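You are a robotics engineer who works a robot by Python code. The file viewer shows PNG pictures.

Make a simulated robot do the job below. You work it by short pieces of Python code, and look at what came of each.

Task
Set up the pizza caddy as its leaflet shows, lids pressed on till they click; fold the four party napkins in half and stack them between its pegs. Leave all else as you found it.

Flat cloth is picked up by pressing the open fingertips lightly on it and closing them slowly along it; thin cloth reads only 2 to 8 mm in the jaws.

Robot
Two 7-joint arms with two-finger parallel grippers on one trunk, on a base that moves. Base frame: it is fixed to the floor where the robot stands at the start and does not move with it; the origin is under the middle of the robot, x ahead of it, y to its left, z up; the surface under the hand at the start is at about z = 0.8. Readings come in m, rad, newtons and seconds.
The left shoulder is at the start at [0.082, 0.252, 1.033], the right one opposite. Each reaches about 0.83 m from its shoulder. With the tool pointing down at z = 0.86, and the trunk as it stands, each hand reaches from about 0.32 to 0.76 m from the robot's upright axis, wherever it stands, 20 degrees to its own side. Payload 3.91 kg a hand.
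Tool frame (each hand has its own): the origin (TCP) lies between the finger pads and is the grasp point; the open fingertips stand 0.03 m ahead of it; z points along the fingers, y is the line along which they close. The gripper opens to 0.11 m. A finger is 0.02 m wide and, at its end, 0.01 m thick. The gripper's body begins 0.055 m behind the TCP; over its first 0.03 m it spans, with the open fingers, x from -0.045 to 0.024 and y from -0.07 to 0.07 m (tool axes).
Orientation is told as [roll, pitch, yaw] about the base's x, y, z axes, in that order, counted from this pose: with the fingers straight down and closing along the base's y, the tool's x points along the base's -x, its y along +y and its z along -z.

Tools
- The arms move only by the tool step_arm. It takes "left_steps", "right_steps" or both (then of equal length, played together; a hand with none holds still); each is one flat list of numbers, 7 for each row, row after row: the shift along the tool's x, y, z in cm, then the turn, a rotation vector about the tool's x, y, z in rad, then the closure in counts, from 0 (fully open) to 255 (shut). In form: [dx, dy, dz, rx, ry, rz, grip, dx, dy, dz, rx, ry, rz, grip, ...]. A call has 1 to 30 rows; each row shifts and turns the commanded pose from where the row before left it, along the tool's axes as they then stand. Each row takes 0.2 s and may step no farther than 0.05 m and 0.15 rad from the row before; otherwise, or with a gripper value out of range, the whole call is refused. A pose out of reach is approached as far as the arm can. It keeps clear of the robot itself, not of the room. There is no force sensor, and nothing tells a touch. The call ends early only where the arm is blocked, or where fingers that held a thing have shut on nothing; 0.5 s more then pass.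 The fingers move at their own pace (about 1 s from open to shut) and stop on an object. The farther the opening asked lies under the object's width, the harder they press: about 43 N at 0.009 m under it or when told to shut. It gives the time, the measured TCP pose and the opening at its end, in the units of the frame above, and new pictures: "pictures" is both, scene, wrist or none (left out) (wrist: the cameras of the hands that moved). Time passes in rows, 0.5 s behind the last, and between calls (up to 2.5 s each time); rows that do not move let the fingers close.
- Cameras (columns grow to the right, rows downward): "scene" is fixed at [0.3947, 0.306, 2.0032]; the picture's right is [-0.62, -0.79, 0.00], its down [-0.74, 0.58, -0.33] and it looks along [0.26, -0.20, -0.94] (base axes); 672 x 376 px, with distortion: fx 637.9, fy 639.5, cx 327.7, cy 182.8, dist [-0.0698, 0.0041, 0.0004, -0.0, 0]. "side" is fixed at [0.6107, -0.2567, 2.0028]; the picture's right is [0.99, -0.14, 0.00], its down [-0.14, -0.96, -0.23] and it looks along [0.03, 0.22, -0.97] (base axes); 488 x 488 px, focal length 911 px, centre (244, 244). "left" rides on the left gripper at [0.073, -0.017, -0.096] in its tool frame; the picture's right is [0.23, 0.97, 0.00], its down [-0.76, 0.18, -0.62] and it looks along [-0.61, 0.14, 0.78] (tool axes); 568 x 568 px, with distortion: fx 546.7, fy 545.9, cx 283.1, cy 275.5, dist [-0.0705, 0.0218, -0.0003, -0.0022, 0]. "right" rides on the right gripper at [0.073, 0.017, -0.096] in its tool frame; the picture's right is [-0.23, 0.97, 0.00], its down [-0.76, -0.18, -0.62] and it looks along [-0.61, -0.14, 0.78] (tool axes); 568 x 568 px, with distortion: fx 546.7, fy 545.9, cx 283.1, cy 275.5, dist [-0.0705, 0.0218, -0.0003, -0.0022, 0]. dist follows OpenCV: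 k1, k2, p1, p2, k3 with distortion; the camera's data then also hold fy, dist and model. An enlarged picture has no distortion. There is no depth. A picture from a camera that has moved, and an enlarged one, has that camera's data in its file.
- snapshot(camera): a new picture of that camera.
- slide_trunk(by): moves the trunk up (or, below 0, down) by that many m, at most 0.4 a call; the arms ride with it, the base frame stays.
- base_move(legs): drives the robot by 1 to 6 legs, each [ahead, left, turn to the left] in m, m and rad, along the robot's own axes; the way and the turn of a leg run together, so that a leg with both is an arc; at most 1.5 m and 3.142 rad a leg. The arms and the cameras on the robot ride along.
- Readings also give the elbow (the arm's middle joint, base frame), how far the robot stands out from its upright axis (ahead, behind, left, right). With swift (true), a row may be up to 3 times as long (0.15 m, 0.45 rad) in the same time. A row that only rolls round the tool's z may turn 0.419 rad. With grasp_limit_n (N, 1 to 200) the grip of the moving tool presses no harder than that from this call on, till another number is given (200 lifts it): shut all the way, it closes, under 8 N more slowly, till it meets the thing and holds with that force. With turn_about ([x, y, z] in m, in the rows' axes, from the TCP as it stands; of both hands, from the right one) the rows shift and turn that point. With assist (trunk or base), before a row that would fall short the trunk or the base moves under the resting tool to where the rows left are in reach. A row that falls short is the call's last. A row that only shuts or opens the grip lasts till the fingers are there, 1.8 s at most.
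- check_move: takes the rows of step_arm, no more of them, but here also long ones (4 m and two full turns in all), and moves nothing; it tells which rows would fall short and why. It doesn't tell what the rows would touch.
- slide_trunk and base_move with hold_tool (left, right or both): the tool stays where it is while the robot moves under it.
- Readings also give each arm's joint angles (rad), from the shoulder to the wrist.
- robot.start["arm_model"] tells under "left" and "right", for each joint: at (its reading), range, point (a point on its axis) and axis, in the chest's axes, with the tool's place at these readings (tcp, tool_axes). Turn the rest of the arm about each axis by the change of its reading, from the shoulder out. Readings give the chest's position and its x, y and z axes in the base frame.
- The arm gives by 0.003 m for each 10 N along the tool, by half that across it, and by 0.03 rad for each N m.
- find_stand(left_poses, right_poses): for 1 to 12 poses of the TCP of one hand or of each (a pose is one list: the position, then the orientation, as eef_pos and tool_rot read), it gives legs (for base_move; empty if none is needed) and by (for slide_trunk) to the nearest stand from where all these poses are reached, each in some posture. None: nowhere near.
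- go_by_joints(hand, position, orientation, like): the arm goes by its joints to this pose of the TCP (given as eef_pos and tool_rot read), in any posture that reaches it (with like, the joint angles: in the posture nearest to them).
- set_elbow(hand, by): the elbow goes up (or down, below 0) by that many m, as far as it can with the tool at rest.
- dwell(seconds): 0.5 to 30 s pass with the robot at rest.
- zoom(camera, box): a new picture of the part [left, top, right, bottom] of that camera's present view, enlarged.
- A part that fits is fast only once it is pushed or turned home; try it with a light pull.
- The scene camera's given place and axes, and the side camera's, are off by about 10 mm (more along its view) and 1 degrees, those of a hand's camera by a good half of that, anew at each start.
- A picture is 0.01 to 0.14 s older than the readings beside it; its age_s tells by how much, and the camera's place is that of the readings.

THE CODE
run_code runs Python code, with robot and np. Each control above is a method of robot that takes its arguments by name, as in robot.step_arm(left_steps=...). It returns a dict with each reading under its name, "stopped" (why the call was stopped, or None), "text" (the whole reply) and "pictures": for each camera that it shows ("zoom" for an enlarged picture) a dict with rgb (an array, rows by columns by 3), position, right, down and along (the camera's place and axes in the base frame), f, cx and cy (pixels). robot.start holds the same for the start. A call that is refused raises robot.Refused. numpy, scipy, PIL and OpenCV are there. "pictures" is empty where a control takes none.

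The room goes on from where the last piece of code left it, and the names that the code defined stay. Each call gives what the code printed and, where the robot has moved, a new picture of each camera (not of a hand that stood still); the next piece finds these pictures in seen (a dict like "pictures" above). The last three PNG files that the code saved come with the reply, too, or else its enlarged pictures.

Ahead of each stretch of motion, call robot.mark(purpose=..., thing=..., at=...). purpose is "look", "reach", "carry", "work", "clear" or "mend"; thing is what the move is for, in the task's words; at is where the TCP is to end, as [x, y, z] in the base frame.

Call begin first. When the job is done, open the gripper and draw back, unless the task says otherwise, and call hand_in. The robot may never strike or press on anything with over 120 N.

Request:
begin()

```text
The code runs in /workdir/runs/start0.
time_s: 0.0
left_eef_pos: [0.484, 0.3506, 0.991]
left_tool_rot: [0.004, -0.002, -0.002]
left_opening: 0.1099
left_joint angles: [0.002, 2.206, 0.719, 1.824, 2.075, -1.468, 0.621]
left_elbow: [0.2191, 0.508, 1.198]
right_eef_pos: [0.4504, -0.0885, 1.0132]
right_tool_rot: [0.0, -0.005, 0.005]
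right_opening: 0.1099
right_joint angles: [2.532, 0.487, -1.496, 1.836, -1.192, 1.716, -1.756]
right_elbow: [0.3679, -0.3812, 1.147]
trunk travel left (down, up): [-0.294, 0.22]
robot x, y, heading: [0.0005, 0.0003, 0.001]
stands out: [0.54, 0.32, 0.59, 0.44]
chest position: [0.065, 0.0, 1.0445]
chest axes: [[0.8299, 0.0, -0.5579], [0.0, 1.0, 0.0], [0.5579, 0.0, 0.8299]]
at 0 s; pictures: scene, right, left, side
```

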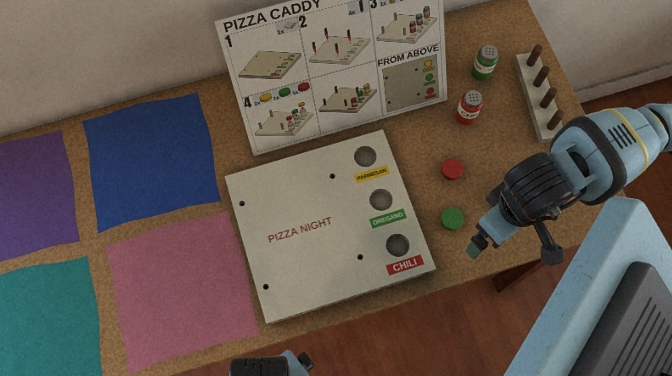

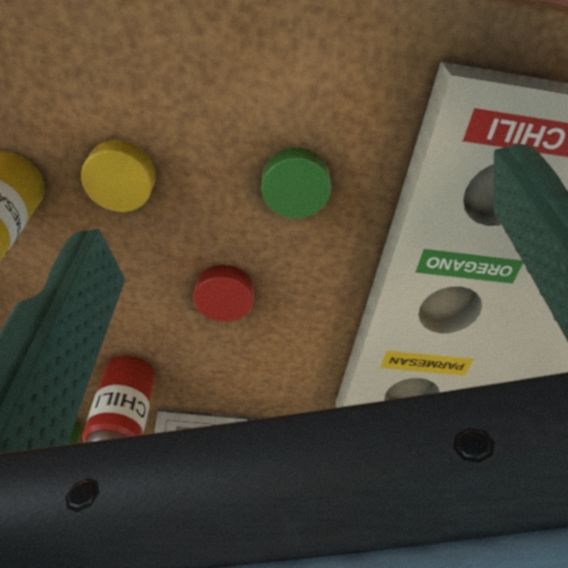

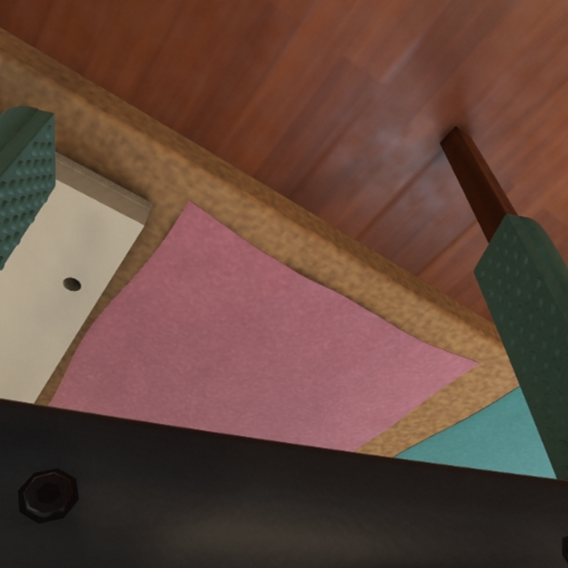

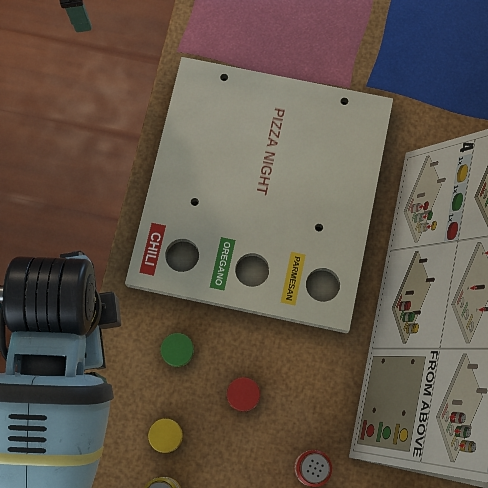

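```python
from PIL import Image
import os
print(robot.start.keys())
print({k:v for k,v in robot.start.items() if k not in('pictures','text')})
def save(p,name,scale=1):
    im=Image.fromarray(p['rgb'] if isinstance(p,dict) else p)
    if scale!=1: im=im.resize((int(im.width*scale),int(im.height*scale)),Image.LANCZOS)
    im.save(name)
z=robot.zoom(camera='scene',box=[205,0,455,160])
print(z['pictures']['zoom']['rgb'].shape)
save(z['pictures']['zoom'],'a.png')
z=robot.zoom(camera='side',box=[340,120,488,488])
save(z['pictures']['zoom'],'b.png')
```

```text
dict_keys(['stopped', 'text', 'time_s', 'left_eef_pos', 'left_tool_rot', 'left_opening', 'left_joint angles', 'left_elbow', 'right_eef_pos', 'right_tool_rot', 'right_opening', 'right_joint angles', 'right_elbow', 'trunk travel left (down, up)', 'robot x, y, heading', 'stands out', 'chest position', 'chest axes', 'pictures', 'arm_model'])
{'stopped': None, 'time_s': 0.0, 'left_eef_pos': [0.484, 0.3506, 0.991], 'left_tool_rot': [0.004, -0.002, -0.002], 'left_opening': 0.1099, 'left_joint angles': [0.002, 2.206, 0.719, 1.824, 2.075, -1.468, 0.621], 'left_elbow': [0.2191, 0.508, 1.198], 'right_eef_pos': [0.4504, -0.0885, 1.0132], 'right_tool_rot': [0.0, -0.005, 0.005], 'right_opening': 0.1099, 'right_joint angles': [2.532, 0.487, -1.496, 1.836, -1.192, 1.716, -1.756], 'right_elbow': [0.3679, -0.3812, 1.147], 'trunk travel left (down, up)': [-0.294, 0.22], 'robot x, y, heading': [0.0005, 0.0003, 0.001], 'stands out': [0.54, 0.32, 0.59, 0.44], 'chest position': [0.065, 0.0, 1.0445], 'chest axes': [[0.8299, 0.0, -0.5579], [0.0, 1.0, 0.0], [0.5579, 0.0, 0.8299]], 'arm_model': {'left': {'at': [0.00209, 2.20679, 0.71838, 1.82457, 2.07485, -1.46782, 0.62116], 'range': [[-1.15192, 2.96706], [-0.40143, 2.56563], [-2.56563, 2.56563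], [0.03491, 2.51327], [-2.86234, 2.86234], [-2.00713, 2.00713], [-3.00197, 3.00197]], 'point': [[0.02, 0.182, 0.0], [0.02, 0.252, 0.0], [0.0199, 0.3323, 0.0593], [0.0422, 0.508, 0.2136], [0.1193, 0.4714, 0.2707], [0.2714, 0.3502, 0.3469], [0.3022, 0.3503, 0.3013]], 'axis': [[0.0, -1.0, 0.0], [1.0, 0.0, 0.0021], [0.0012, -0.8045, -0.5939], [0.6594, 0.4472, -0.6044], [-0.728, 0.5804, -0.3649], [-0.4828, -0.8119, -0.3282], [-0.559, -0.0028, 0.8292]], 'slides': [False, False, False, False, False, False, False], 'tcp': [0.3776, 0.3507, 0.1894], 'tool_axes': [[-0.8292, 0.0022, -0.559], [0.0003, 1.0, 0.0035], [0.559, 0.0028, -0.8292]]}, 'right': {'at': [2.53265, 0.48642, -1.4954, 1.83678, -1.19189, 1.71601, -1.75598], 'range': [[-1.15192, 2.96706], [-0.40143, 2.56563], [-2.56563, 2.56563], [0.03491, 2.51327], [-2.86234, 2.86234], [-2.00713, 2.00713], [-3.00197, 3.00197]], 'point': [[0.02, -0.182, 0.0], [0.02, -0.252, 0.0], [0.0705, -0.2987, 0.0724], [0.1945, -0.3811, 0.2541], [0.2171, -0.292, 0.3], [0.2306, -0.0887, 0.3459], [0.2615, -0.0886, 0.3005]], 'axis': [[0.0, -1.0, 0.0], [0.8202, 0.0, -0.5721], [0.5057, -0.4674, 0.7251], [-0.838, -0.0666, 0.5416], [0.0647, 0.9734, 0.2198], [-0.8133, 0.1791, -0.5536], [0.5627, 0.0005, -0.8266]], 'slides': [False, False, False, False, False, False, False], 'tcp': [0.3375, -0.0886, 0.1889], 'tool_axes': [[-0.8266, -0.0052, -0.5627], [-0.0046, 1.0, -0.0025], [0.5627, 0.0005, -0.8266]]}}}
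(378, 672, 3)
at 0 s; pictures: a.png, b.png
```

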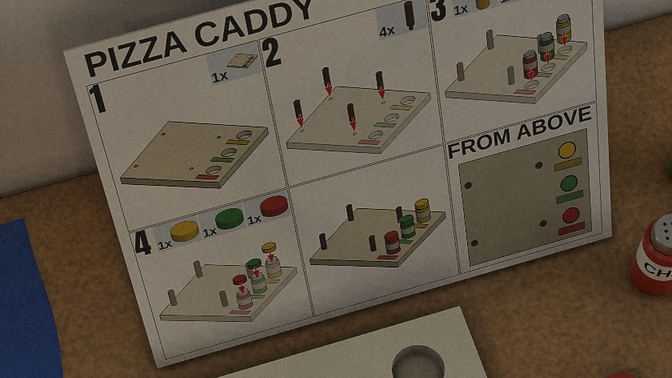

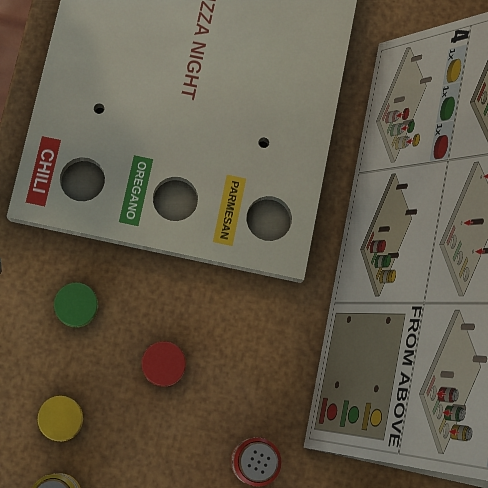

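```python
def Z(cam,box,name,scale=1):
    z=robot.zoom(camera=cam,box=box)['pictures']['zoom']
    save(z,name,scale); return z
z=Z('scene',[295,0,375,70],'a.png',1.5)
z=Z('scene',[365,0,450,55],'b.png',1.5)
z=Z('scene',[235,75,385,150],'c.png',1.5)
print({k:v for k,v in z.items() if k!='rgb'})
for c in robot.start['pictures']: print(c,{k:v for k,v in robot.start['pictures'][c].items() if k!='rgb'})
```

```text
{'position': array([0.3947, 0.306 , 2.0032]), 'right': array([-0.6184, -0.7859,  0.    ]), 'down': array([-0.7425,  0.5842, -0.3279]), 'along': array([ 0.2577, -0.2027, -0.9447]), 'f': 2847.4, 'cx': 415.3, 'cy': 502.7, 'age_s': 0.099}
scene {'position': array([0.3947, 0.306 , 2.0032]), 'right': array([-0.6184, -0.7859,  0.    ]), 'down': array([-0.7425,  0.5842, -0.3279]), 'along': array([ 0.2577, -0.2027, -0.9447]), 'f': 637.9, 'cx': 327.7, 'cy': 182.8, 'fy': 639.5, 'dist': array([-0.0698,  0.0041,  0.0004, -0.    ,  0.    ]), 'model': 'radial', 'age_s': 0.099}
right {'position': array([ 0.3762, -0.0719,  1.1076]), 'right': array([0.2215, 0.9752, 0.002 ]), 'down': array([ 0.7592, -0.1738,  0.6272]), 'along': array([ 0.612 , -0.1373, -0.7788]), 'f': 546.7, 'cx': 283.1, 'cy': 275.5, 'fy': 545.9, 'dist': array([-0.0705,  0.0218, -0.0003, -0.0022,  0.    ]), 'model': 'radial', 'age_s': 0.103}
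left {'position': array([0.4109, 0.3333, 1.087 ]), 'right': array([-0.2258,  0.9741,  0.0026]), 'down': array([0.7611, 0.1748, 0.6246]), 'along': array([ 0.608 ,  0.143 , -0.7809]), 'f': 546.7, 'cx': 283.1, 'cy': 275.5, 'fy': 545.9, 'dist': array([-0.0705,  0.0218, -0.0003, -0.0022,  0.    ]), 'model': 'radial', 'age_s': 0.112}
side {'position': array([ 0.6107, -0.2567,  2.0028]), 'right': array([ 0.9895, -0.1448,  0.    ]), 'down': array([-0.1411, -0.9637, -0.2266]), 'along': array([ 0.0328,  0.2242, -0.974 ]), 'f': 910.6, 'cx': 244.0, 'cy': 244.0, 'age_s': 0.098}
at 0 s; pictures: a.png, b.png, c.png
```

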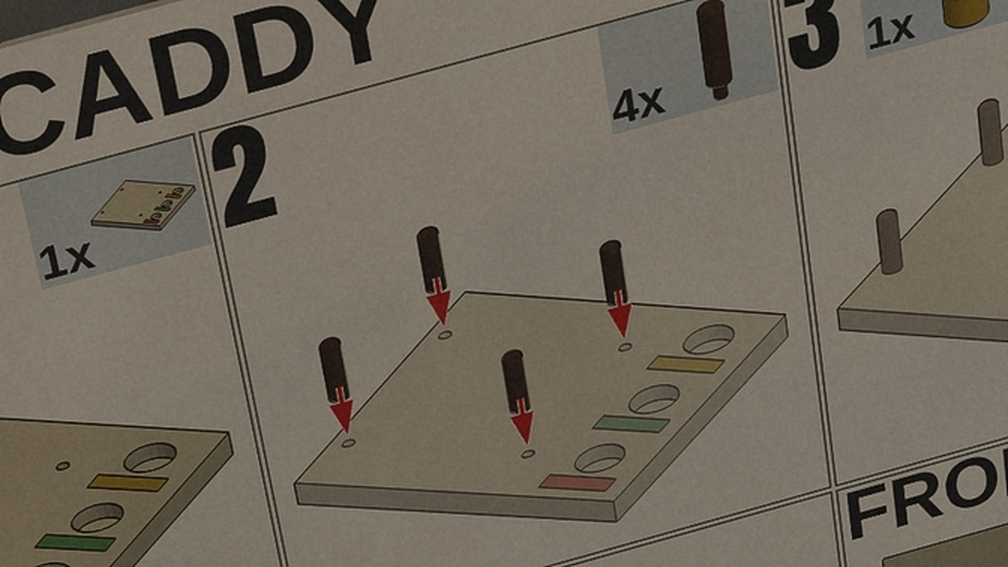

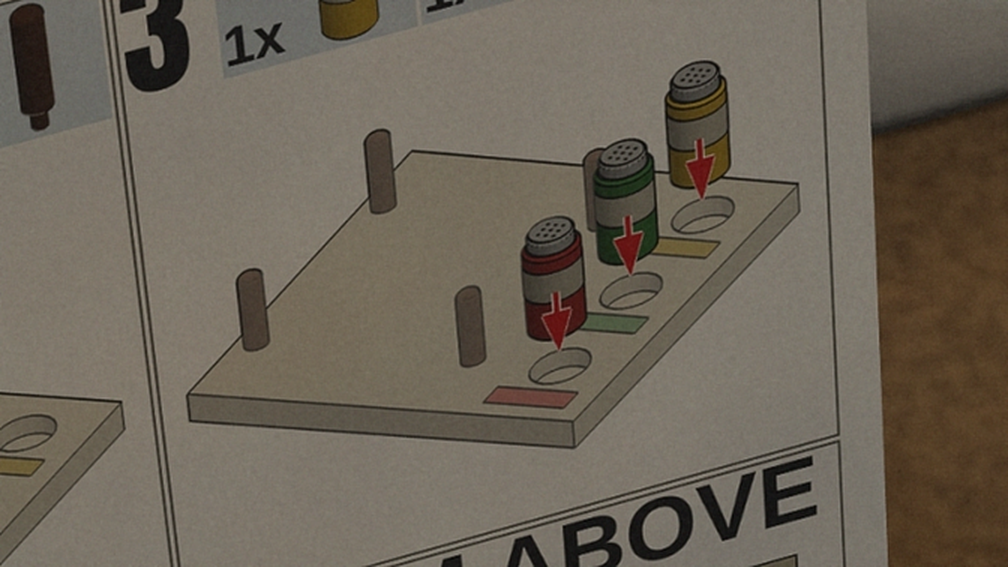

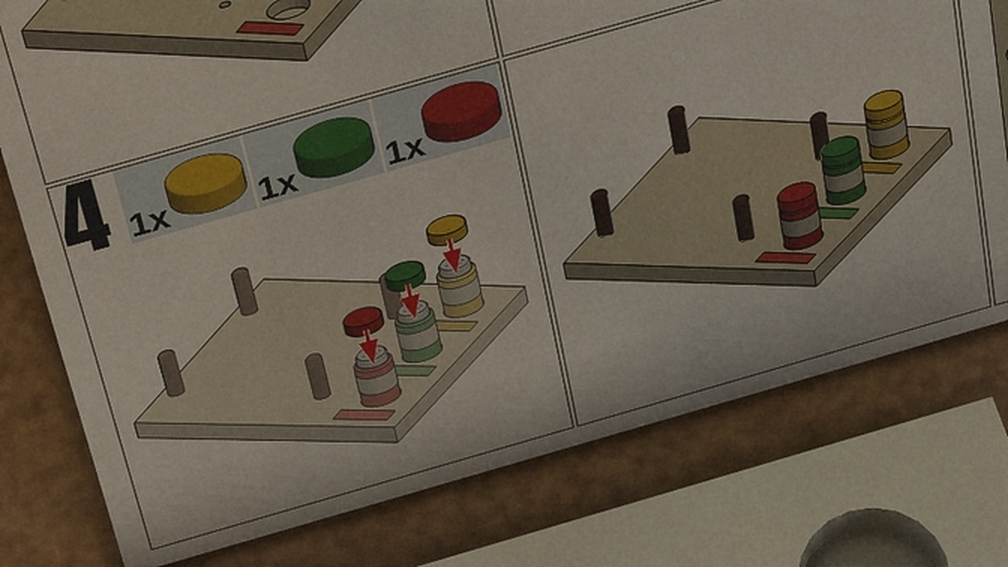

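```python
z=Z('scene',[450,30,600,160],'a.png',1.5)
z=Z('scene',[0,80,280,376],'b.png',1.5)
z=Z('side',[130,310,350,488],'c.png',1.5)
```

```text
at 0 s; pictures: a.png, b.png, c.png
```

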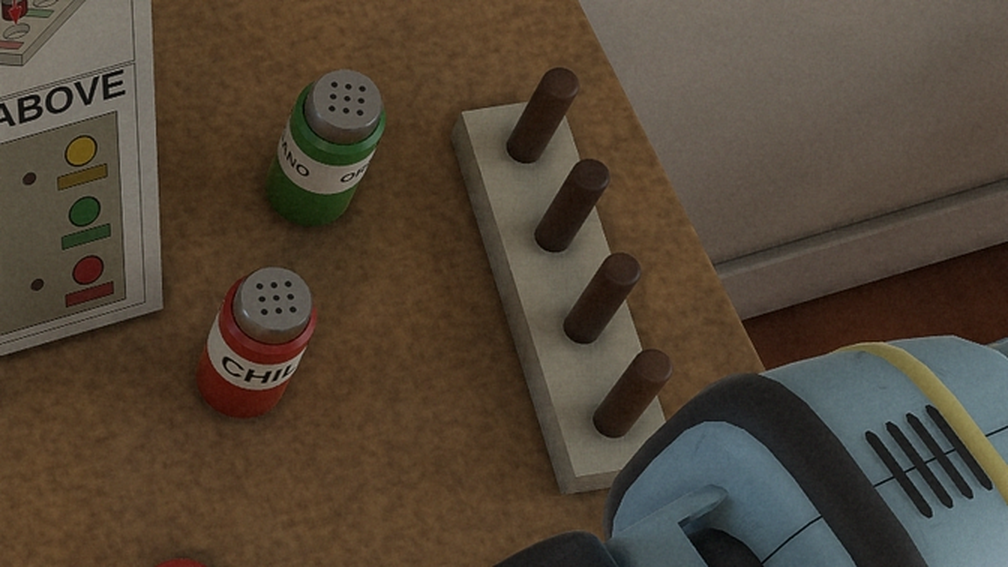

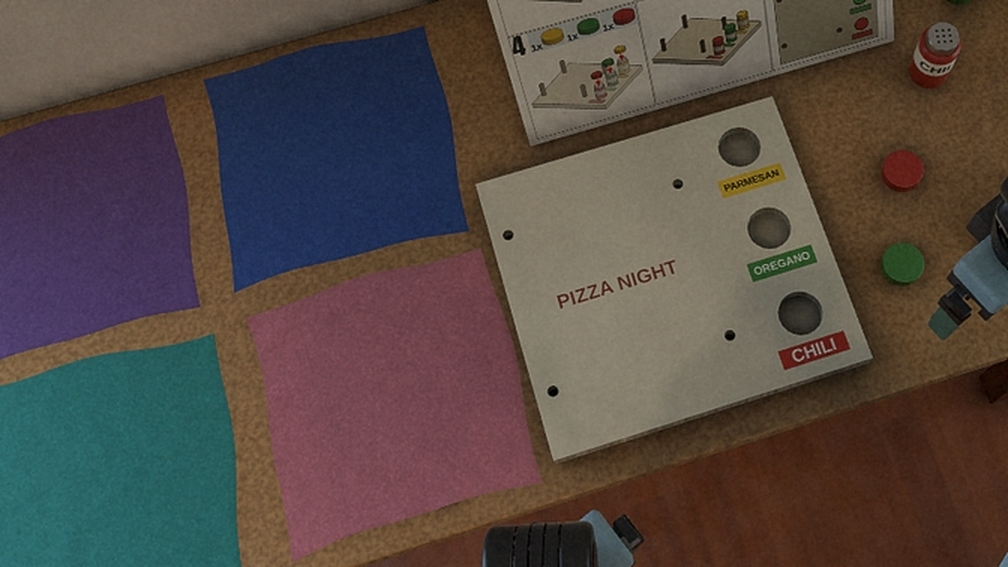

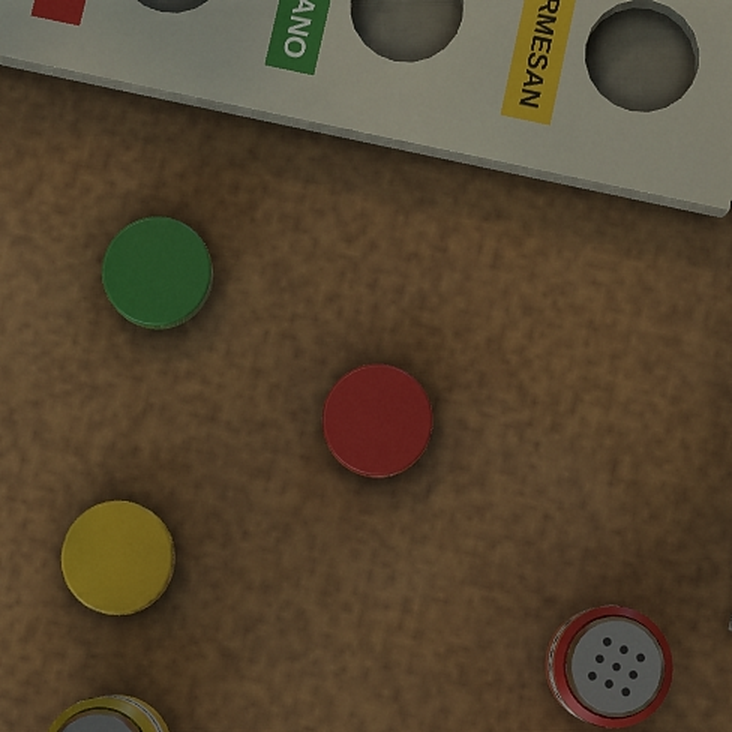

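```python
import cv2
from scipy.spatial.transform import Rotation as Rot
from scipy.optimize import least_squares
np.set_printoptions(precision=4,suppress=True,linewidth=160)
def Rcam(p):
    R=np.stack([p['right'],p['down'],p['along']],1).astype(float)
    u,s,vt=np.linalg.svd(R); return u@vt
def Kof(p): return np.array([[p['f'],0,p['cx']],[0,p.get('fy',p['f']),p['cy']],[0,0,1.]])
def Dof(p): return np.array(p['dist'],float) if p.get('dist') is not None else np.zeros(5)
def ray(p,uv):
    n=cv2.undistortPointsIter(np.array([[uv]],float),Kof(p),Dof(p),None,None,(3,50,1e-10))[0,0]
    d=Rcam(p)@np.array([n[0],n[1],1.]); return np.array(p['position'],float),d/np.linalg.norm(d)
def onz(p,uv,z):
    o,d=ray(p,uv); return o+d*(z-o[2])/d[2]
def proj(p,X):
    X=np.atleast_2d(np.array(X,float)); c=(X-p['position'])@Rcam(p)
    uv,_=cv2.projectPoints(c,np.zeros(3),np.zeros(3),Kof(p),Dof(p)); return uv[:,0]
def tri(*obs):
    A=np.zeros((3,3));b=np.zeros(3);rs=[ray(p,uv) for p,uv in obs]
    for o,d in rs:
        M=np.eye(3)-np.outer(d,d);A+=M;b+=M@o
    X=np.linalg.solve(A,b)
    return X,[round(float(np.linalg.norm(np.cross(X-o,d))),4) for o,d in rs]
P0=robot.start['pictures']; sc,sd,pr,pl=P0['scene'],P0['side'],P0['right'],P0['left']
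for n,a,b in [('hole NL',(265.5,286.5),(224,77)),('hole FL',(241.7,203.5),(344.5,101)),('hole NR',(360,257),(194.5,202)),('hole FR',(332.3,176),(319,227.5)),
  ('chili well',(397.7,245),(182,255)),('oreg well',(381,199.5),(252,270)),('parm well',(365,156.5),(323,284.5)),('green lid',(453,217),(177,349)),('red lid',(452.7,168),(243.5,393.5)),('chili top',(472,100),(315,467))]:
    print(n,tri((sc,a),(sd,b)))
print('green lid',tri((sc,(453,217)),(sd,(177,349)),(pr,(296,187))))
print('red lid',tri((sc,(452.7,168)),(sd,(243.5,393.5)),(pr,(223,297))))
print('yellow lid',tri((sd,(165.5,435)),(pr,(118,180))))
print('hole NL',tri((sc,(265.5,286.5)),(sd,(224,77)),(pl,(72,284))))
print('parm well',tri((sc,(381,199.5)),(sd,(252,270)),(pr,(450,309))))
```

```text
hole NL (array([0.6488, 0.2714, 0.7741]), [0.0113, 0.0113])
hole FL (array([0.8145, 0.2093, 0.7739]), [0.0117, 0.0117])
hole NR (array([0.5811, 0.0914, 0.7757]), [0.0119, 0.0119])
hole FR (array([0.747 , 0.0295, 0.7762]), [0.0121, 0.0121])
chili well (array([0.5537, 0.0184, 0.7774]), [0.0122, 0.0122])
oreg well (array([ 0.6463, -0.0163,  0.7764]), [0.0119, 0.0119])
parm well (array([ 0.7391, -0.0504,  0.7752]), [0.0123, 0.0123])
green lid (array([ 0.5296, -0.1081,  0.7698]), [0.0124, 0.0124])
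red lid (array([ 0.6097, -0.1799,  0.7649]), [0.0128, 0.0128])
chili top (array([ 0.6852, -0.287 ,  0.8268]), [0.0122, 0.0122])
green lid (array([ 0.5329, -0.1031,  0.8094]), [0.0193, 0.0121, 0.0095])
red lid (array([ 0.6097, -0.1723,  0.8088]), [0.0197, 0.0133, 0.0089])
yellow lid (array([ 0.5162, -0.2136,  0.8   ]), [0.0032, 0.0032])
hole NL (array([0.6451, 0.2599, 0.8226]), [0.019, 0.0133, 0.0079])
parm well (array([ 0.6442, -0.0149,  0.8231]), [0.0193, 0.0133, 0.0084])
at 0 s; pictures: none, as the robot has not moved
```

```python
def mosaic(cam,boxes):
    return [robot.zoom(camera=cam,box=b)['pictures']['zoom'] for b in boxes]
zs=Z('scene',[200,120,480,330],'a.png',1.5)
zd=Z('side',[110,45,410,345],'b.png',2)
zr=Z('right',[0,0,568,568],'c.png',1.5)
for z in (zs,zd,zr): print(z['rgb'].shape,{k:v for k,v in z.items() if k!='rgb'})
```

```text
(378, 672, 3) {'position': array([0.3947, 0.306 , 2.0032]), 'right': array([-0.6184, -0.7859,  0.    ]), 'down': array([-0.7425,  0.5842, -0.3279]), 'along': array([ 0.2577, -0.2027, -0.9447]), 'f': 1142.4, 'cx': 313.6, 'cy': 112.6, 'age_s': 0.099}
(488, 488, 3) {'position': array([ 0.6107, -0.2567,  2.0028]), 'right': array([ 0.9895, -0.1448,  0.    ]), 'down': array([-0.1411, -0.9637, -0.2266]), 'along': array([ 0.0328,  0.2242, -0.974 ]), 'f': 1481.3, 'cx': 218.0, 'cy': 323.7, 'age_s': 0.098}
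(568, 568, 3) {'position': array([ 0.3762, -0.0719,  1.1076]), 'right': array([0.2215, 0.9752, 0.002 ]), 'down': array([ 0.7592, -0.1738,  0.6272]), 'along': array([ 0.612 , -0.1373, -0.7788]), 'f': 526.1, 'cx': 281.5, 'cy': 275.0, 'age_s': 0.103}
at 0 s; pictures: a.png, b.png, c.png
```

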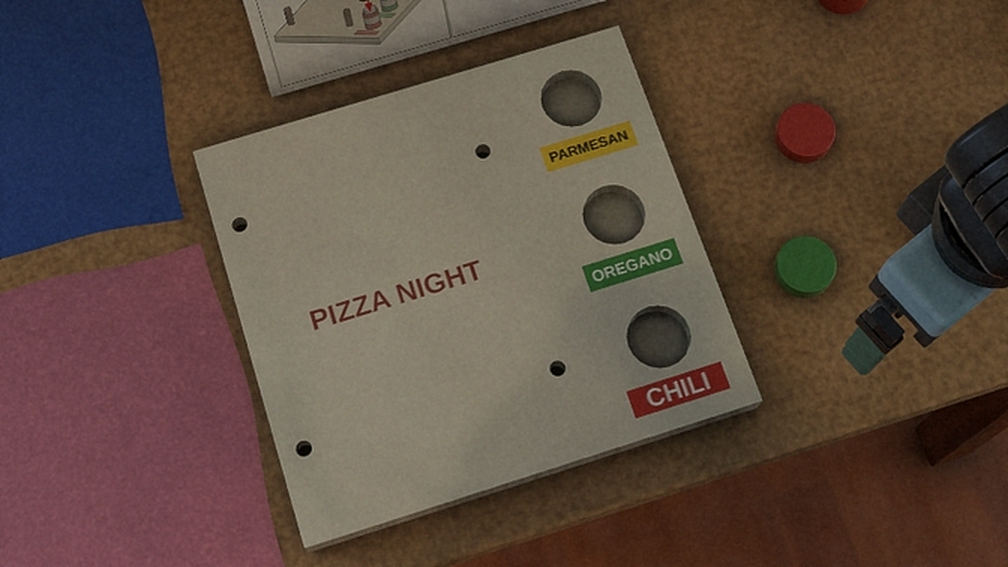

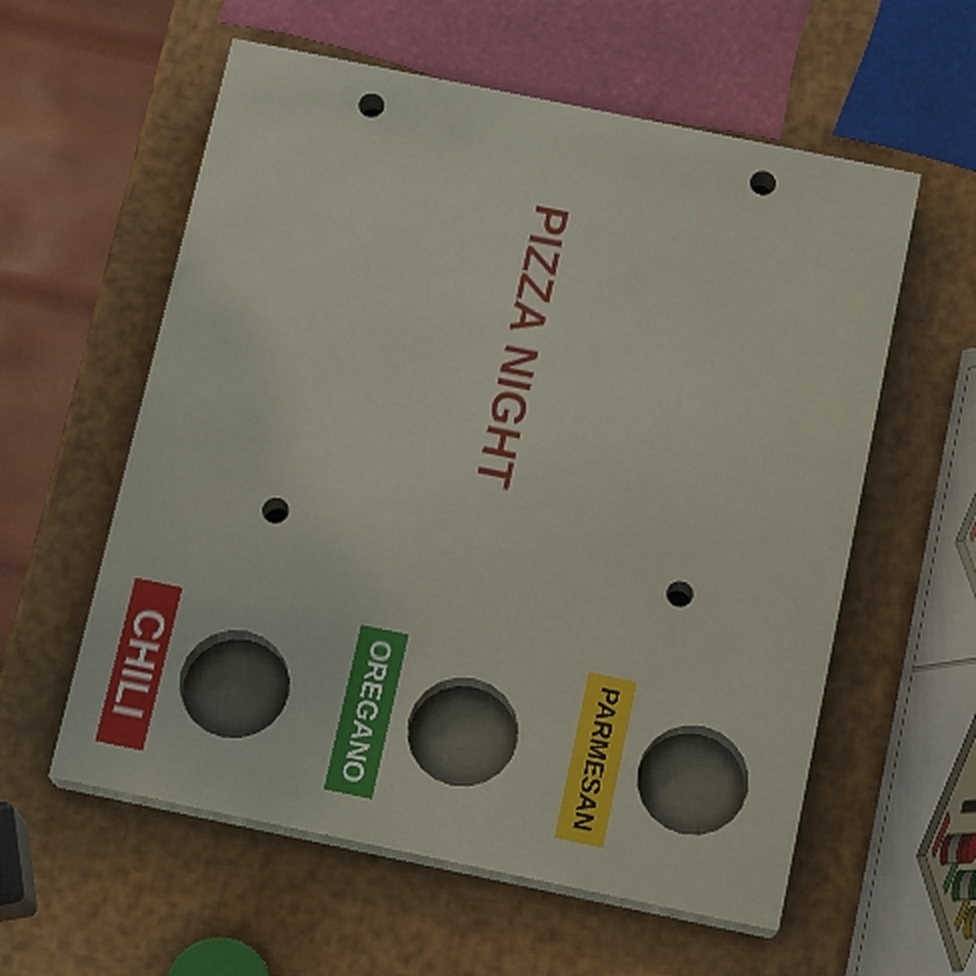

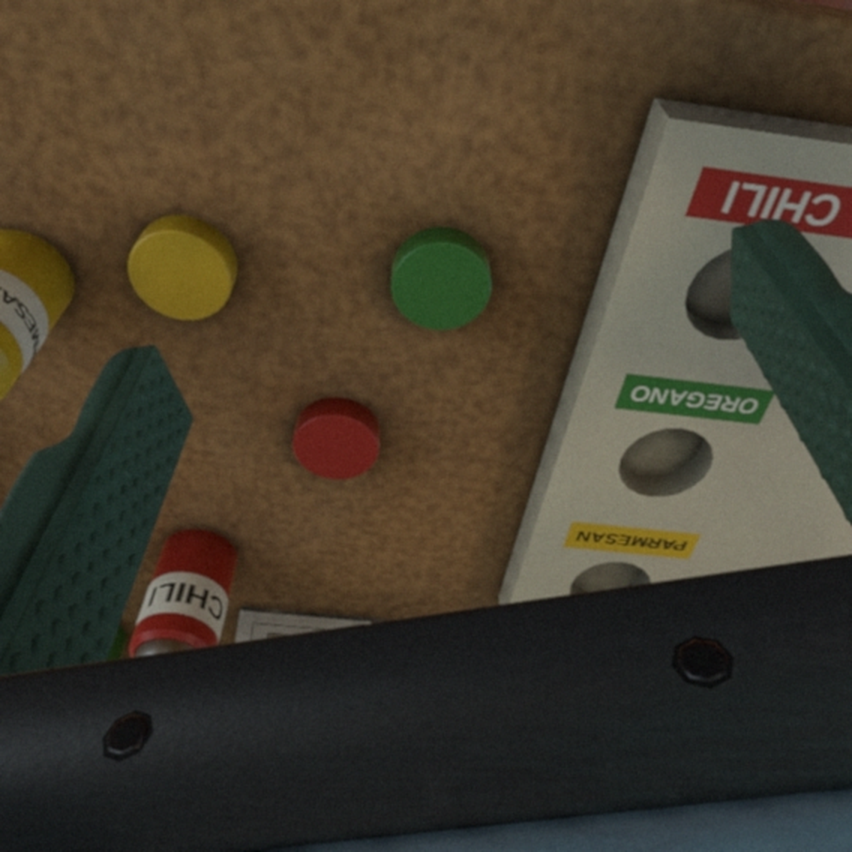

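```python
def us(uv,s): return ((uv[0]+.5)/s-.5,(uv[1]+.5)/s-.5)
OBS=[]  # (group, picture, name, uv, sigma px)
def add(g,p,s,d,sig=0.6):
    for k,uv in d.items(): OBS.append((g,p,k,us(uv,s),sig))
add('scene',zs,1.5,dict(bFL=(194,152),bFR=(619,26),bNR=(762,400),bNL=(304,546),hFL=(239.5,225),hFR=(483,151.5),hNR=(557.7,368.7),hNL=(304,449),wP=(571.3,98.3),wO=(614,214.3),wC=(659,336.7),
 cTL=(627,391),cTR=(720.5,362),cBR=(730,387.5),cBL=(635.5,417),oTL=(582.5,266.5),oTR=(674.5,239),oBR=(683.5,263),oBL=(590.5,291),pTL=(540.5,148),pTR=(628.5,122),pBR=(637,144.5),pBL=(548,171),lidR=(806,130),lidG=(807,263.5),pinkFR=(199,244),blueNR=(183,219)))
add('side',zd,2,dict(bNL=(233,39),bFL=(920,175),bFR=(778,930),bNR=(49,776),hNL=(371.5,105),hFL=(763,183),hNR=(275.5,510.5),hFR=(679.5,594),wC=(235,684),wO=(463,731.5),wP=(692.7,780),
 cTL=(182,587),cTR=(143.5,749.5),cBR=(95,740),cBL=(135,578),oTL=(408.5,634),oTR=(372.5,798.5),oBR=(324,789),oBL=(361,625),pTL=(636,681.5),pTR=(603.5,847),pBR=(555,837),pBL=(589,672),pinkNR=(218,21),pinkFR=(780,138),blueNR=(832,135)))
add('side',z,1.5,dict(lidG=(157.5,270),lidR=(378,419.5),lidY=(118,557),topC=(616.5,667)))
add('right',zr,1.5,dict(bNR=(667,116),cBR=(704,167),cTR=(686,215),oBR=(626,375),oBL=(774,391),oTL=(760,422),oTR=(615,407),pBR=(573,522),pBL=(700,534),pTL=(688,558),pTR=(564,546),wO=(665.5,462),lidG=(441,285),lidR=(336,446),lidY=(181,274)),1.0)
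add('left',pl,1,dict(hNL=(72,284),bNL=(145,224),pinkNR=(190,200),pinkNL=(478,365)),1.5)
add('scene',sc,1,dict(pinkNR=(259,334),pinkNL=(129,375.5),topC=(472,100)),0.8)
CORR={g:np.zeros(6) for g in('scene','side','left','right')}
def cc(g,p,c=None):
    c=CORR[g] if c is None else c
    R=Rcam(p); q=dict(p); R2=R@Rot.from_rotvec(c[3:]).as_matrix()
    q['position']=np.array(p['position'])+R@c[:3]; q['right'],q['down'],q['along']=R2.T; return q
def zgroup(n):
    if n[:3]=='lid': return 'zl'
    if n[:4] in('pink','blue'): return 'zn'
    if n[:3]=='top': return 'zs'
    return 'zb'
def bundle():
    names=sorted({o[2] for o in OBS}); zg=['zb','zl','zn','zs']; G=list(CORR)
    x0=[np.zeros(24),[.82,.815,.8,.87]]
    for n in names:
        o=[o for o in OBS if o[2]==n][0]; x0.append(onz(o[1],o[3],.82)[:2])
    x0=np.concatenate(x0)
    def un(x):
        C={g:x[6*i:6*i+6] for i,g in enumerate(G)}; zz=dict(zip(zg,x[24:28]))
        return C,zz,{n:np.r_[x[28+2*i:30+2*i],zz[zgroup(n)]] for i,n in enumerate(names)}
    def f(x):
        C,zz,X=un(x); r=[]; cache={}
        for g,p,n,uv,s in OBS:
            if id(p) not in cache: cache[id(p)]=cc(g,p,C[g])
            r+=list((proj(cache[id(p)],X[n])[0]-uv)/s)
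        for g in G:
            sp,sr=([.007,.007,.014],.012) if g in('scene','side') else ([.004,.004,.005],.008)
            r+=list(C[g][:3]/sp)+list(C[g][3:]/sr)
        return np.array(r)
    s=least_squares(f,x0,x_scale=0.01); print('rms',np.sqrt(np.mean(s.fun**2)))
    return un(s.x)
C,zz,X=bundle(); CORR.update(C); print(C,zz)
for n in X: print(n,X[n])
d=lambda a,b:round(np.linalg.norm(X[a]-X[b]),4)
print(d('hNL','hFL'),d('hNR','hFR'),d('hNL','hNR'),d('hFL','hFR'),'board',d('bNL','bFL'),d('bNL','bNR'),'pink',d('pinkNR','pinkFR'),d('pinkNR','pinkNL'))
```

```text
rms 20.379525133248904
{'scene': array([-0.1449,  0.0849, -0.0696,  0.1245,  0.1125,  0.1004]), 'side': array([-0.0147,  0.0594, -0.0937,  0.0647,  0.0012,  0.1292]), 'left': array([-0.0002,  0.0593, -0.0109, -0.0753, -0.0266,  0.0242]), 'right': array([ 0., -0.,  0.,  0., -0.,  0.])} {'zb': np.float64(0.9133308875139661), 'zl': np.float64(0.8265841069858134), 'zn': np.float64(0.8933138784834705), 'zs': np.float64(1.0766676733505485)}
bFL [0.8971 0.1617 0.9133]
bFR [ 0.7436 -0.1383  0.9133]
bNL [0.6289 0.3068 0.9133]
bNR [0.4753 0.0059 0.9133]
blueNR [0.8711 0.199  0.8933]
cBL [0.5299 0.0802 0.9133]
cBR [0.4979 0.0159 0.9133]
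cTL [0.5473 0.0706 0.9133]
cTR [0.5156 0.0064 0.9133]
hFL [0.8312 0.1774 0.9133]
hFR [0.7455 0.0095 0.9133]
hNL [0.6786 0.2614 0.9133]
hNR [0.593  0.0927 0.9133]
lidG [ 0.5126 -0.1922  0.8266]
lidR [ 0.6185 -0.1896  0.8266]
lidY [ 0.6128 -0.3252  0.8266]
oBL [0.6161 0.0335 0.9133]
oBR [ 0.583  -0.0309  0.9133]
oTL [0.6333 0.0244 0.9133]
oTR [ 0.6003 -0.0399  0.9133]
pBL [ 0.7007 -0.0127  0.9133]
pBR [ 0.6679 -0.076   0.9133]
pTL [ 0.7178 -0.022   0.9133]
pTR [ 0.6852 -0.0852  0.9133]
pinkFR [0.8485 0.204  0.8933]
pinkNL [0.729  0.537  0.8933]
pinkNR [0.6264 0.3281 0.8933]
topC [ 0.569  -0.0842  1.0767]
wC [0.5582 0.0239 0.9133]
wO [ 0.6437 -0.0226  0.9133]
wP [ 0.7283 -0.0687  0.9133]
0.1742 0.1737 0.1892 0.1885 board 0.305 0.3378 pink 0.2544 0.2328
at 0 s; pictures: none, as the robot has not moved
```

```python
zl=robot.zoom(camera='side',box=[130,310,350,488])['pictures']['zoom']
OBS=[(g,(zl if (g=='side' and p is zr) else p),n,uv,s) for g,p,n,uv,s in OBS]
for g in CORR: CORR[g]=np.zeros(6)
C,zz,X=bundle(); CORR.update(C); print(C,zz)
for n in X: print(n,X[n])
print(d('hNL','hFL'),d('hNR','hFR'),d('hNL','hNR'),d('hFL','hFR'),'board',d('bNL','bFL'),d('bNL','bNR'),'pink',d('pinkNR','pinkFR'),d('pinkNR','pinkNL'))
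for g,p,n,uv,s in OBS:
    e=proj(cc(g,p),X[n])[0]-uv
    if np.abs(e).max()>1.2: print(g,n,e)
```

```text
rms 0.5138907679570545
{'scene': array([-0.0006, -0.0011,  0.008 ,  0.0186, -0.0059,  0.0049]), 'side': array([-0.0057,  0.0032,  0.001 ,  0.0075, -0.0014,  0.0042]), 'left': array([ 0.001 ,  0.0025,  0.0071,  0.0026,  0.0032, -0.013 ]), 'right': array([-0.0018, -0.0003, -0.006 ,  0.0057, -0.0024, -0.0027])} {'zb': np.float64(0.8275925864549187), 'zl': np.float64(0.8139645741741388), 'zn': np.float64(0.8020133632407696), 'zs': np.float64(0.8725708128715054)}
bFL [0.8768 0.1939 0.8276]
bFR [ 0.7611 -0.1137  0.8276]
bNL [0.5978 0.2994 0.8276]
bNR [ 0.4813 -0.0085  0.8276]
blueNR [0.8487 0.228  0.802 ]
cBL [0.5264 0.0683 0.8276]
cBR [0.502  0.0035 0.8276]
cTL [0.5446 0.0614 0.8276]
cTR [ 0.5202 -0.0032  0.8276]
hFL [0.8105 0.2005 0.8276]
hFR [0.7456 0.0285 0.8276]
hNL [0.6516 0.2603 0.8276]
hNR [0.5868 0.0884 0.8276]
lidG [ 0.5372 -0.1026  0.814 ]
lidR [ 0.6142 -0.1725  0.814 ]
lidY [ 0.5077 -0.2093  0.814 ]
oBL [0.6152 0.0346 0.8276]
oBR [ 0.5906 -0.0303  0.8276]
oTL [0.6332 0.0282 0.8276]
oTR [ 0.6087 -0.0369  0.8276]
pBL [0.7039 0.0013 0.8276]
pBR [ 0.6796 -0.0632  0.8276]
pTL [ 0.7218 -0.0055  0.8276]
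pTR [ 0.6977 -0.07    0.8276]
pinkFR [0.826 0.23  0.802]
pinkNL [0.682  0.5531 0.802 ]
pinkNR [0.5921 0.3209 0.802 ]
topC [ 0.6858 -0.2772  0.8726]
wC [0.5605 0.0182 0.8276]
wO [ 0.6491 -0.0151  0.8276]
wP [ 0.7379 -0.0487  0.8276]
0.1698 0.1697 0.1837 0.1839 board 0.2983 0.3292 pink 0.2509 0.2489
right oBR [ 0.035  -1.2974]
left pinkNL [ 0.1146 -1.3907]
at 0 s; pictures: 013_zoom.png
```

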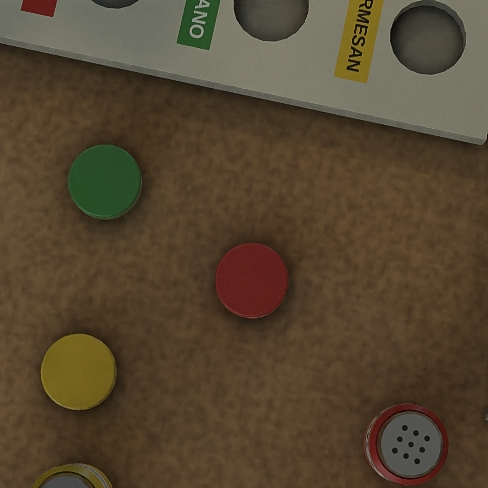

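```python
zk=robot.zoom(camera='scene',box=[450,30,600,160])['pictures']['zoom']; zkc=cc('scene',zk); scc=cc('scene',sc); sdc=cc('side',sd); prc=cc('right',pr); plc=cc('left',pl)
ang=np.arctan2(*(X['hFL']+X['hFR']-X['hNL']-X['hNR'])[[1,0]]); print('ang',ang,np.degrees(ang))
U=np.array([np.cos(ang),np.sin(ang),0]);V=np.array([-np.sin(ang),np.cos(ang),0]);ZZ=np.array([0,0,1.])
def uv_(P): return np.array([P@U,P@V,P[2]])
def W(u,v,z): return u*U+v*V+z*ZZ
for n in X: 
    if n[0] in 'hwblt' or n[:4] in('pink',): print(n,uv_(X[n]))
def height(p,base,top,zb):
    B=onz(p,base,zb); o,dd=ray(p,top); t=((B-o)[:2]@dd[:2])/(dd[:2]@dd[:2]); return B,(o+t*dd)
for b,t in zip([(523,150),(552,238),(581,329),(611,423)],[(560,82),(590,173),(621,267),(652,364)]):
    B,T=height(zkc,us(b,1.5),us(t,1.5),.822); print('peg',B,uv_(B),T)
print('rack',[uv_(onz(zkc,us(q,1.5),.822)) for q in[(462,112),(576,477),(667,420)]],height(zkc,us((562,494),1.5),us((576,477),1.5),.801))
for n,t in (('oreg',(348,99)),('chili',(277,299))): print(n,onz(zkc,us(t,1.5),.8726),uv_(onz(zkc,us(t,1.5),.8726)))
print('table edge',[uv_(onz(scc,q,.801)) for q in[(440,292),(300,332),(540,262),(548,0),(580,100),(0,138),(200,78)]])
print('leaflet',[uv_(onz(scc,q,.801)) for q in[(254,154),(446,101)]],tri((scc,(254,154)),(sdc,(405,152))),tri((scc,(446,101)),(sdc,(349,457))))
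print(height(scc,(254,154),(215,22),.801))
for n,qs in dict(blue=[(82,122),(198,92),(220,201),(99,233)],purple=[(61,130),(79,240)],teal=[(86,256)],pink=[(104,245),(225,210),(259,334),(129,375.5)]).items(): print(n,[uv_(onz(scc,q,.802)) for q in qs])
print('parm',uv_(onz(prc,(12,187),.801)),uv_(onz(sdc,(161,494),.865)))
```

```text
ang -0.3604084458616044 -20.649882848739153
bFL [0.7521 0.4907 0.8276]
bFR [0.7523 0.162  0.8276]
bNL [0.4538 0.491  0.8276]
bNR [0.4533 0.1618 0.8276]
blueNR [0.7138 0.5127 0.802 ]
hFL [0.6877 0.4734 0.8276]
hFR [0.6876 0.2896 0.8276]
hNL [0.5179 0.4733 0.8276]
hNR [0.5179 0.2896 0.8276]
lidG [0.5388 0.0934 0.814 ]
lidR [0.6356 0.0551 0.814 ]
lidY [ 0.5489 -0.0168  0.814 ]
pinkFR [0.6918 0.5065 0.802 ]
pinkNL [0.4432 0.7581 0.802 ]
pinkNR [0.4409 0.5091 0.802 ]
topC [ 0.7395 -0.0176  0.8726]
wC [0.518  0.2147 0.8276]
wO [0.6128 0.2148 0.8276]
wP [0.7076 0.2147 0.8276]
peg [ 0.6857 -0.46    0.822 ] [ 0.8039 -0.1886  0.822 ] [ 0.6862 -0.4599  0.8828]
peg [ 0.642  -0.4365  0.822 ] [ 0.7547 -0.182   0.822 ] [ 0.6428 -0.4362  0.8825]
peg [ 0.5983 -0.4124  0.822 ] [ 0.7053 -0.1749  0.822 ] [ 0.5991 -0.4121  0.8827]
peg [ 0.5543 -0.3881  0.822 ] [ 0.6555 -0.1677  0.822 ] [ 0.5555 -0.3878  0.8826]
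rack [array([ 0.8329, -0.1688,  0.822 ]), array([ 0.635 , -0.1404,  0.822 ]), array([ 0.6489, -0.1935,  0.822 ])] (array([ 0.5452, -0.3557,  0.801 ]), array([ 0.5448, -0.3557,  0.8213]))
oreg [ 0.7447 -0.382   0.8726] [ 0.8316 -0.0948  0.8726]
chili [ 0.6876 -0.2833  0.8726] [ 0.7434 -0.0226  0.8726]
table edge [array([0.4137, 0.1647, 0.801 ]), array([0.4236, 0.4372, 0.801 ]), array([ 0.4078, -0.0394,  0.801 ]), array([ 0.9527, -0.3081,  0.801 ]), array([ 0.7006, -0.2654,  0.801 ]), array([0.9929, 0.9239, 0.801 ]), array([0.9974, 0.4872, 0.801 ])]
leaflet [array([0.792 , 0.4234, 0.801 ]), array([0.7845, 0.0077, 0.801 ])] (array([0.8826, 0.1191, 0.8171]), [0.0011, 0.0011]) (array([ 0.7369, -0.2707,  0.7988]), [0.0005, 0.0005])
(array([0.8904, 0.1169, 0.801 ]), array([0.8904, 0.1169, 1.2637]))
blue [array([0.9736, 0.7491, 0.802 ]), array([0.9653, 0.499 , 0.802 ]), array([0.7153, 0.5144, 0.802 ]), array([0.7242, 0.7586, 0.802 ])]
purple [array([0.9693, 0.7951, 0.802 ]), array([0.7223, 0.7994, 0.802 ])]
teal [array([0.6864, 0.7919, 0.802 ])]
pink [array([0.6973, 0.7537, 0.802 ]), array([0.6941, 0.5096, 0.802 ]), array([0.4429, 0.5104, 0.802 ]), array([0.4421, 0.7574, 0.802 ])]
parm [ 0.5702 -0.089   0.801 ] [ 0.5643 -0.0858  0.865 ]
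at 0 s; pictures: 014_zoom.png
```

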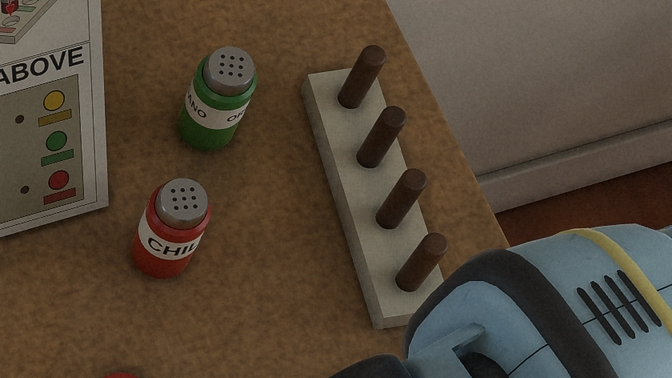

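```python
for a,b in [((376,61),(439,349)),((306,81),(455,240))]:
    P,e=tri((scc,a),(sdc,b)); print('leaflet pt',uv_(P),e)
def pose(u,v,z,yaw=0): return list(map(float,W(u,v,z)))+[0,0,float(ang+yaw)]
for yw in (0,0.3):
  ps=[pose(.804,-.189,.885,-.14),pose(.804,-.189,.95,-.14),pose(.655,-.168,.885,-.14),pose(.688,.473,.885,yw),pose(.688,.473,.93,yw),pose(.518,.473,.885,yw),pose(.518,.29,.885,yw),pose(.83,-.095,.86),pose(.83,-.095,.95),pose(.518,.215,.87),pose(.54,.093,.835),pose(.565,-.087,.86)]
  r=robot.find_stand(right_poses=ps); print(r)
print(robot.start['text'])
```

```text
leaflet pt [0.8529 0.1475 0.9236] [0.0003, 0.0003]
leaflet pt [0.8538 0.2866 0.9171] [0.0029, 0.0029]
{'stopped': None, 'text': 'legs: [[0.375, 0.15, 0.0]]\nby: 0.2', 'legs': [[0.375, 0.15, 0.0]], 'by': 0.2, 'pictures': {}}
{'stopped': None, 'text': 'legs: [[0.375, 0.15, 0.0]]\nby: 0.2', 'legs': [[0.375, 0.15, 0.0]], 'by': 0.2, 'pictures': {}}
time_s: 0.0
left_eef_pos: [0.484, 0.3506, 0.991]
left_tool_rot: [0.004, -0.002, -0.002]
left_opening: 0.1099
left_joint angles: [0.002, 2.206, 0.719, 1.824, 2.075, -1.468, 0.621]
left_elbow: [0.2191, 0.508, 1.198]
right_eef_pos: [0.4504, -0.0885, 1.0132]
right_tool_rot: [0.0, -0.005, 0.005]
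right_opening: 0.1099
right_joint angles: [2.532, 0.487, -1.496, 1.836, -1.192, 1.716, -1.756]
right_elbow: [0.3679, -0.3812, 1.147]
trunk travel left (down, up): [-0.294, 0.22]
robot x, y, heading: [0.0005, 0.0003, 0.001]
stands out: [0.54, 0.32, 0.59, 0.44]
chest position: [0.065, 0.0, 1.0445]
chest axes: [[0.8299, 0.0, -0.5579], [0.0, 1.0, 0.0], [0.5579, 0.0, 0.8299]]
at 0 s; pictures: scene, side
```

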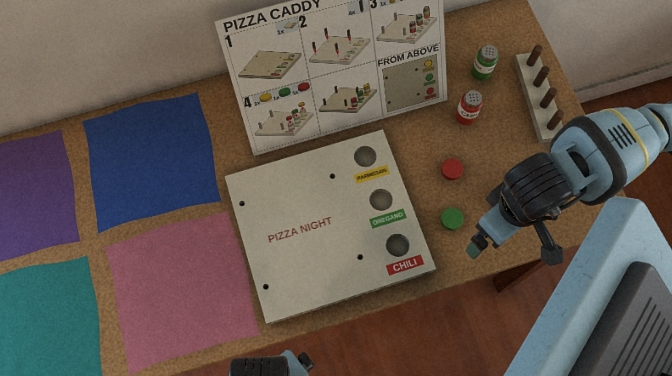

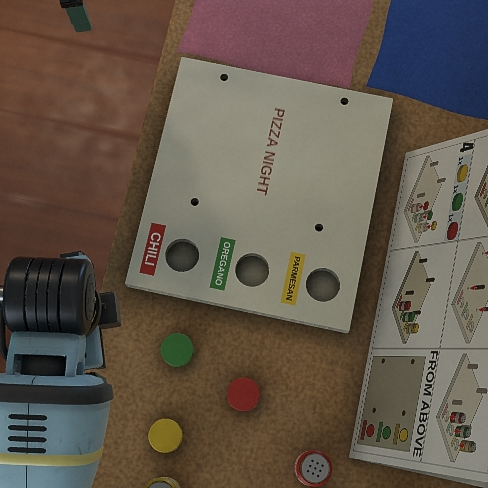

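```python
R0=np.diag([-1.,1,-1])
def Rt(rpy): return Rot.from_euler('xyz',rpy).as_matrix()@R0
def rpy_of(R): return Rot.from_matrix(R@R0).as_euler('xyz')
def Ry(yaw,roll=0,pitch=0): return Rt([roll,pitch,ang+yaw])
ST=dict(robot.start)
def cur(h): return np.array(ST[h+'_eef_pos'],float),Rt(ST[h+'_tool_rot'])
def rows_from(p,R,poses,grips):
    out=[]
    for (q,Q),g in zip(poses,grips):
        out+=list(R.T@(q-p)*100)+list(Rot.from_matrix(R.T@Q).as_rotvec())+[g]; p,R=q,Q
    return [float(x) for x in out]
def virt(stand,P,R):
    # stand=(x,y,heading) in base frame -> pose as if robot stood there
    x,y,th=stand; x0,y0,t0=ST['robot x, y, heading']; M=Rot.from_euler('z',t0-th).as_matrix()
    return M@(P-[x,y,0])+[x0,y0,0],M@R
def stand_uv(u,v,h): P=W(u,v,0); return (P[0],P[1],ang+h)
def chk(stand,seq,h='right'):
    p,R=cur(h); ps=[virt(stand,*s) for s in seq]
    return robot.check_move(**{h+'_steps':rows_from(p,R,ps,[0]*len(ps))})
seq=[(W(.804,-.189,.95),Ry(-.14)),(W(.804,-.189,.885),Ry(-.14)),(W(.688,.473,.95),Ry(.2)),(W(.688,.473,.885),Ry(.2)),(W(.518,.473,.885),Ry(.2)),(W(.518,.29,.885),Ry(0)),(W(.83,-.095,.86),Ry(0)),(W(.518,.215,.87),Ry(0)),(W(.54,.093,.835),Ry(0)),(W(.55,-.017,.835),Ry(0))]
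for s in [(.11,.31,.36),(.14,.31,.36),(.17,.31,.36),(.19,.33,0),(.19,.25,0),(.16,.25,.15)]:
    print(s,chk(stand_uv(*s),seq)['text'],'\n')
z=Z('scene',[400,180,672,376],'a.png',1.5)
```

```text
(0.11, 0.31, 0.36) right hand would fall short: row 1, 2 (row 1: joint 7 at its end (1 is at the shoulder); short by 0.017 m and 0.017 rad; another posture of the arm reaches the last pose; with assist the robot looks for a place from which the rows are in reach) 

(0.14, 0.31, 0.36) right hand would fall short: row 8, 9, 10 (row 8: joint 4 at its end (1 is at the shoulder); short by 0.036 m and 0.0 rad; another posture of the arm reaches the last pose; with assist the robot looks for a place from which the rows are in reach) 

(0.17, 0.31, 0.36) right hand would fall short: row 8, 9, 10 (row 8: joint 4 at its end (1 is at the shoulder); short by 0.094 m and 0.0 rad; the last pose is in reach with the trunk moved by 0.05 m; with assist the robot looks for a place from which the rows are in reach) 

(0.19, 0.33, 0) right hand would fall short: row 3, 4 (row 3: the arm would meet the robot's body; short by 0.018 m and 0.017 rad; another posture of the arm reaches the last pose; with assist the robot looks for a place from which the rows are in reach) 

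(0.19, 0.25, 0) right hand would fall short: row 3, 4, 5, 6 (row 3: the arm would meet the robot's body; short by 0.102 m and 0.052 rad; another posture of the arm reaches the last pose; with assist the robot looks for a place from which the rows are in reach) 

(0.16, 0.25, 0.15) right hand would fall short: row 3, 4, 5 (row 3: the arm would meet the robot's body; short by 0.042 m and 0.017 rad; another posture of the arm reaches the last pose; with assist the robot looks for a place from which the rows are in reach)
at 0 s; pictures: scene, side, a.png
```

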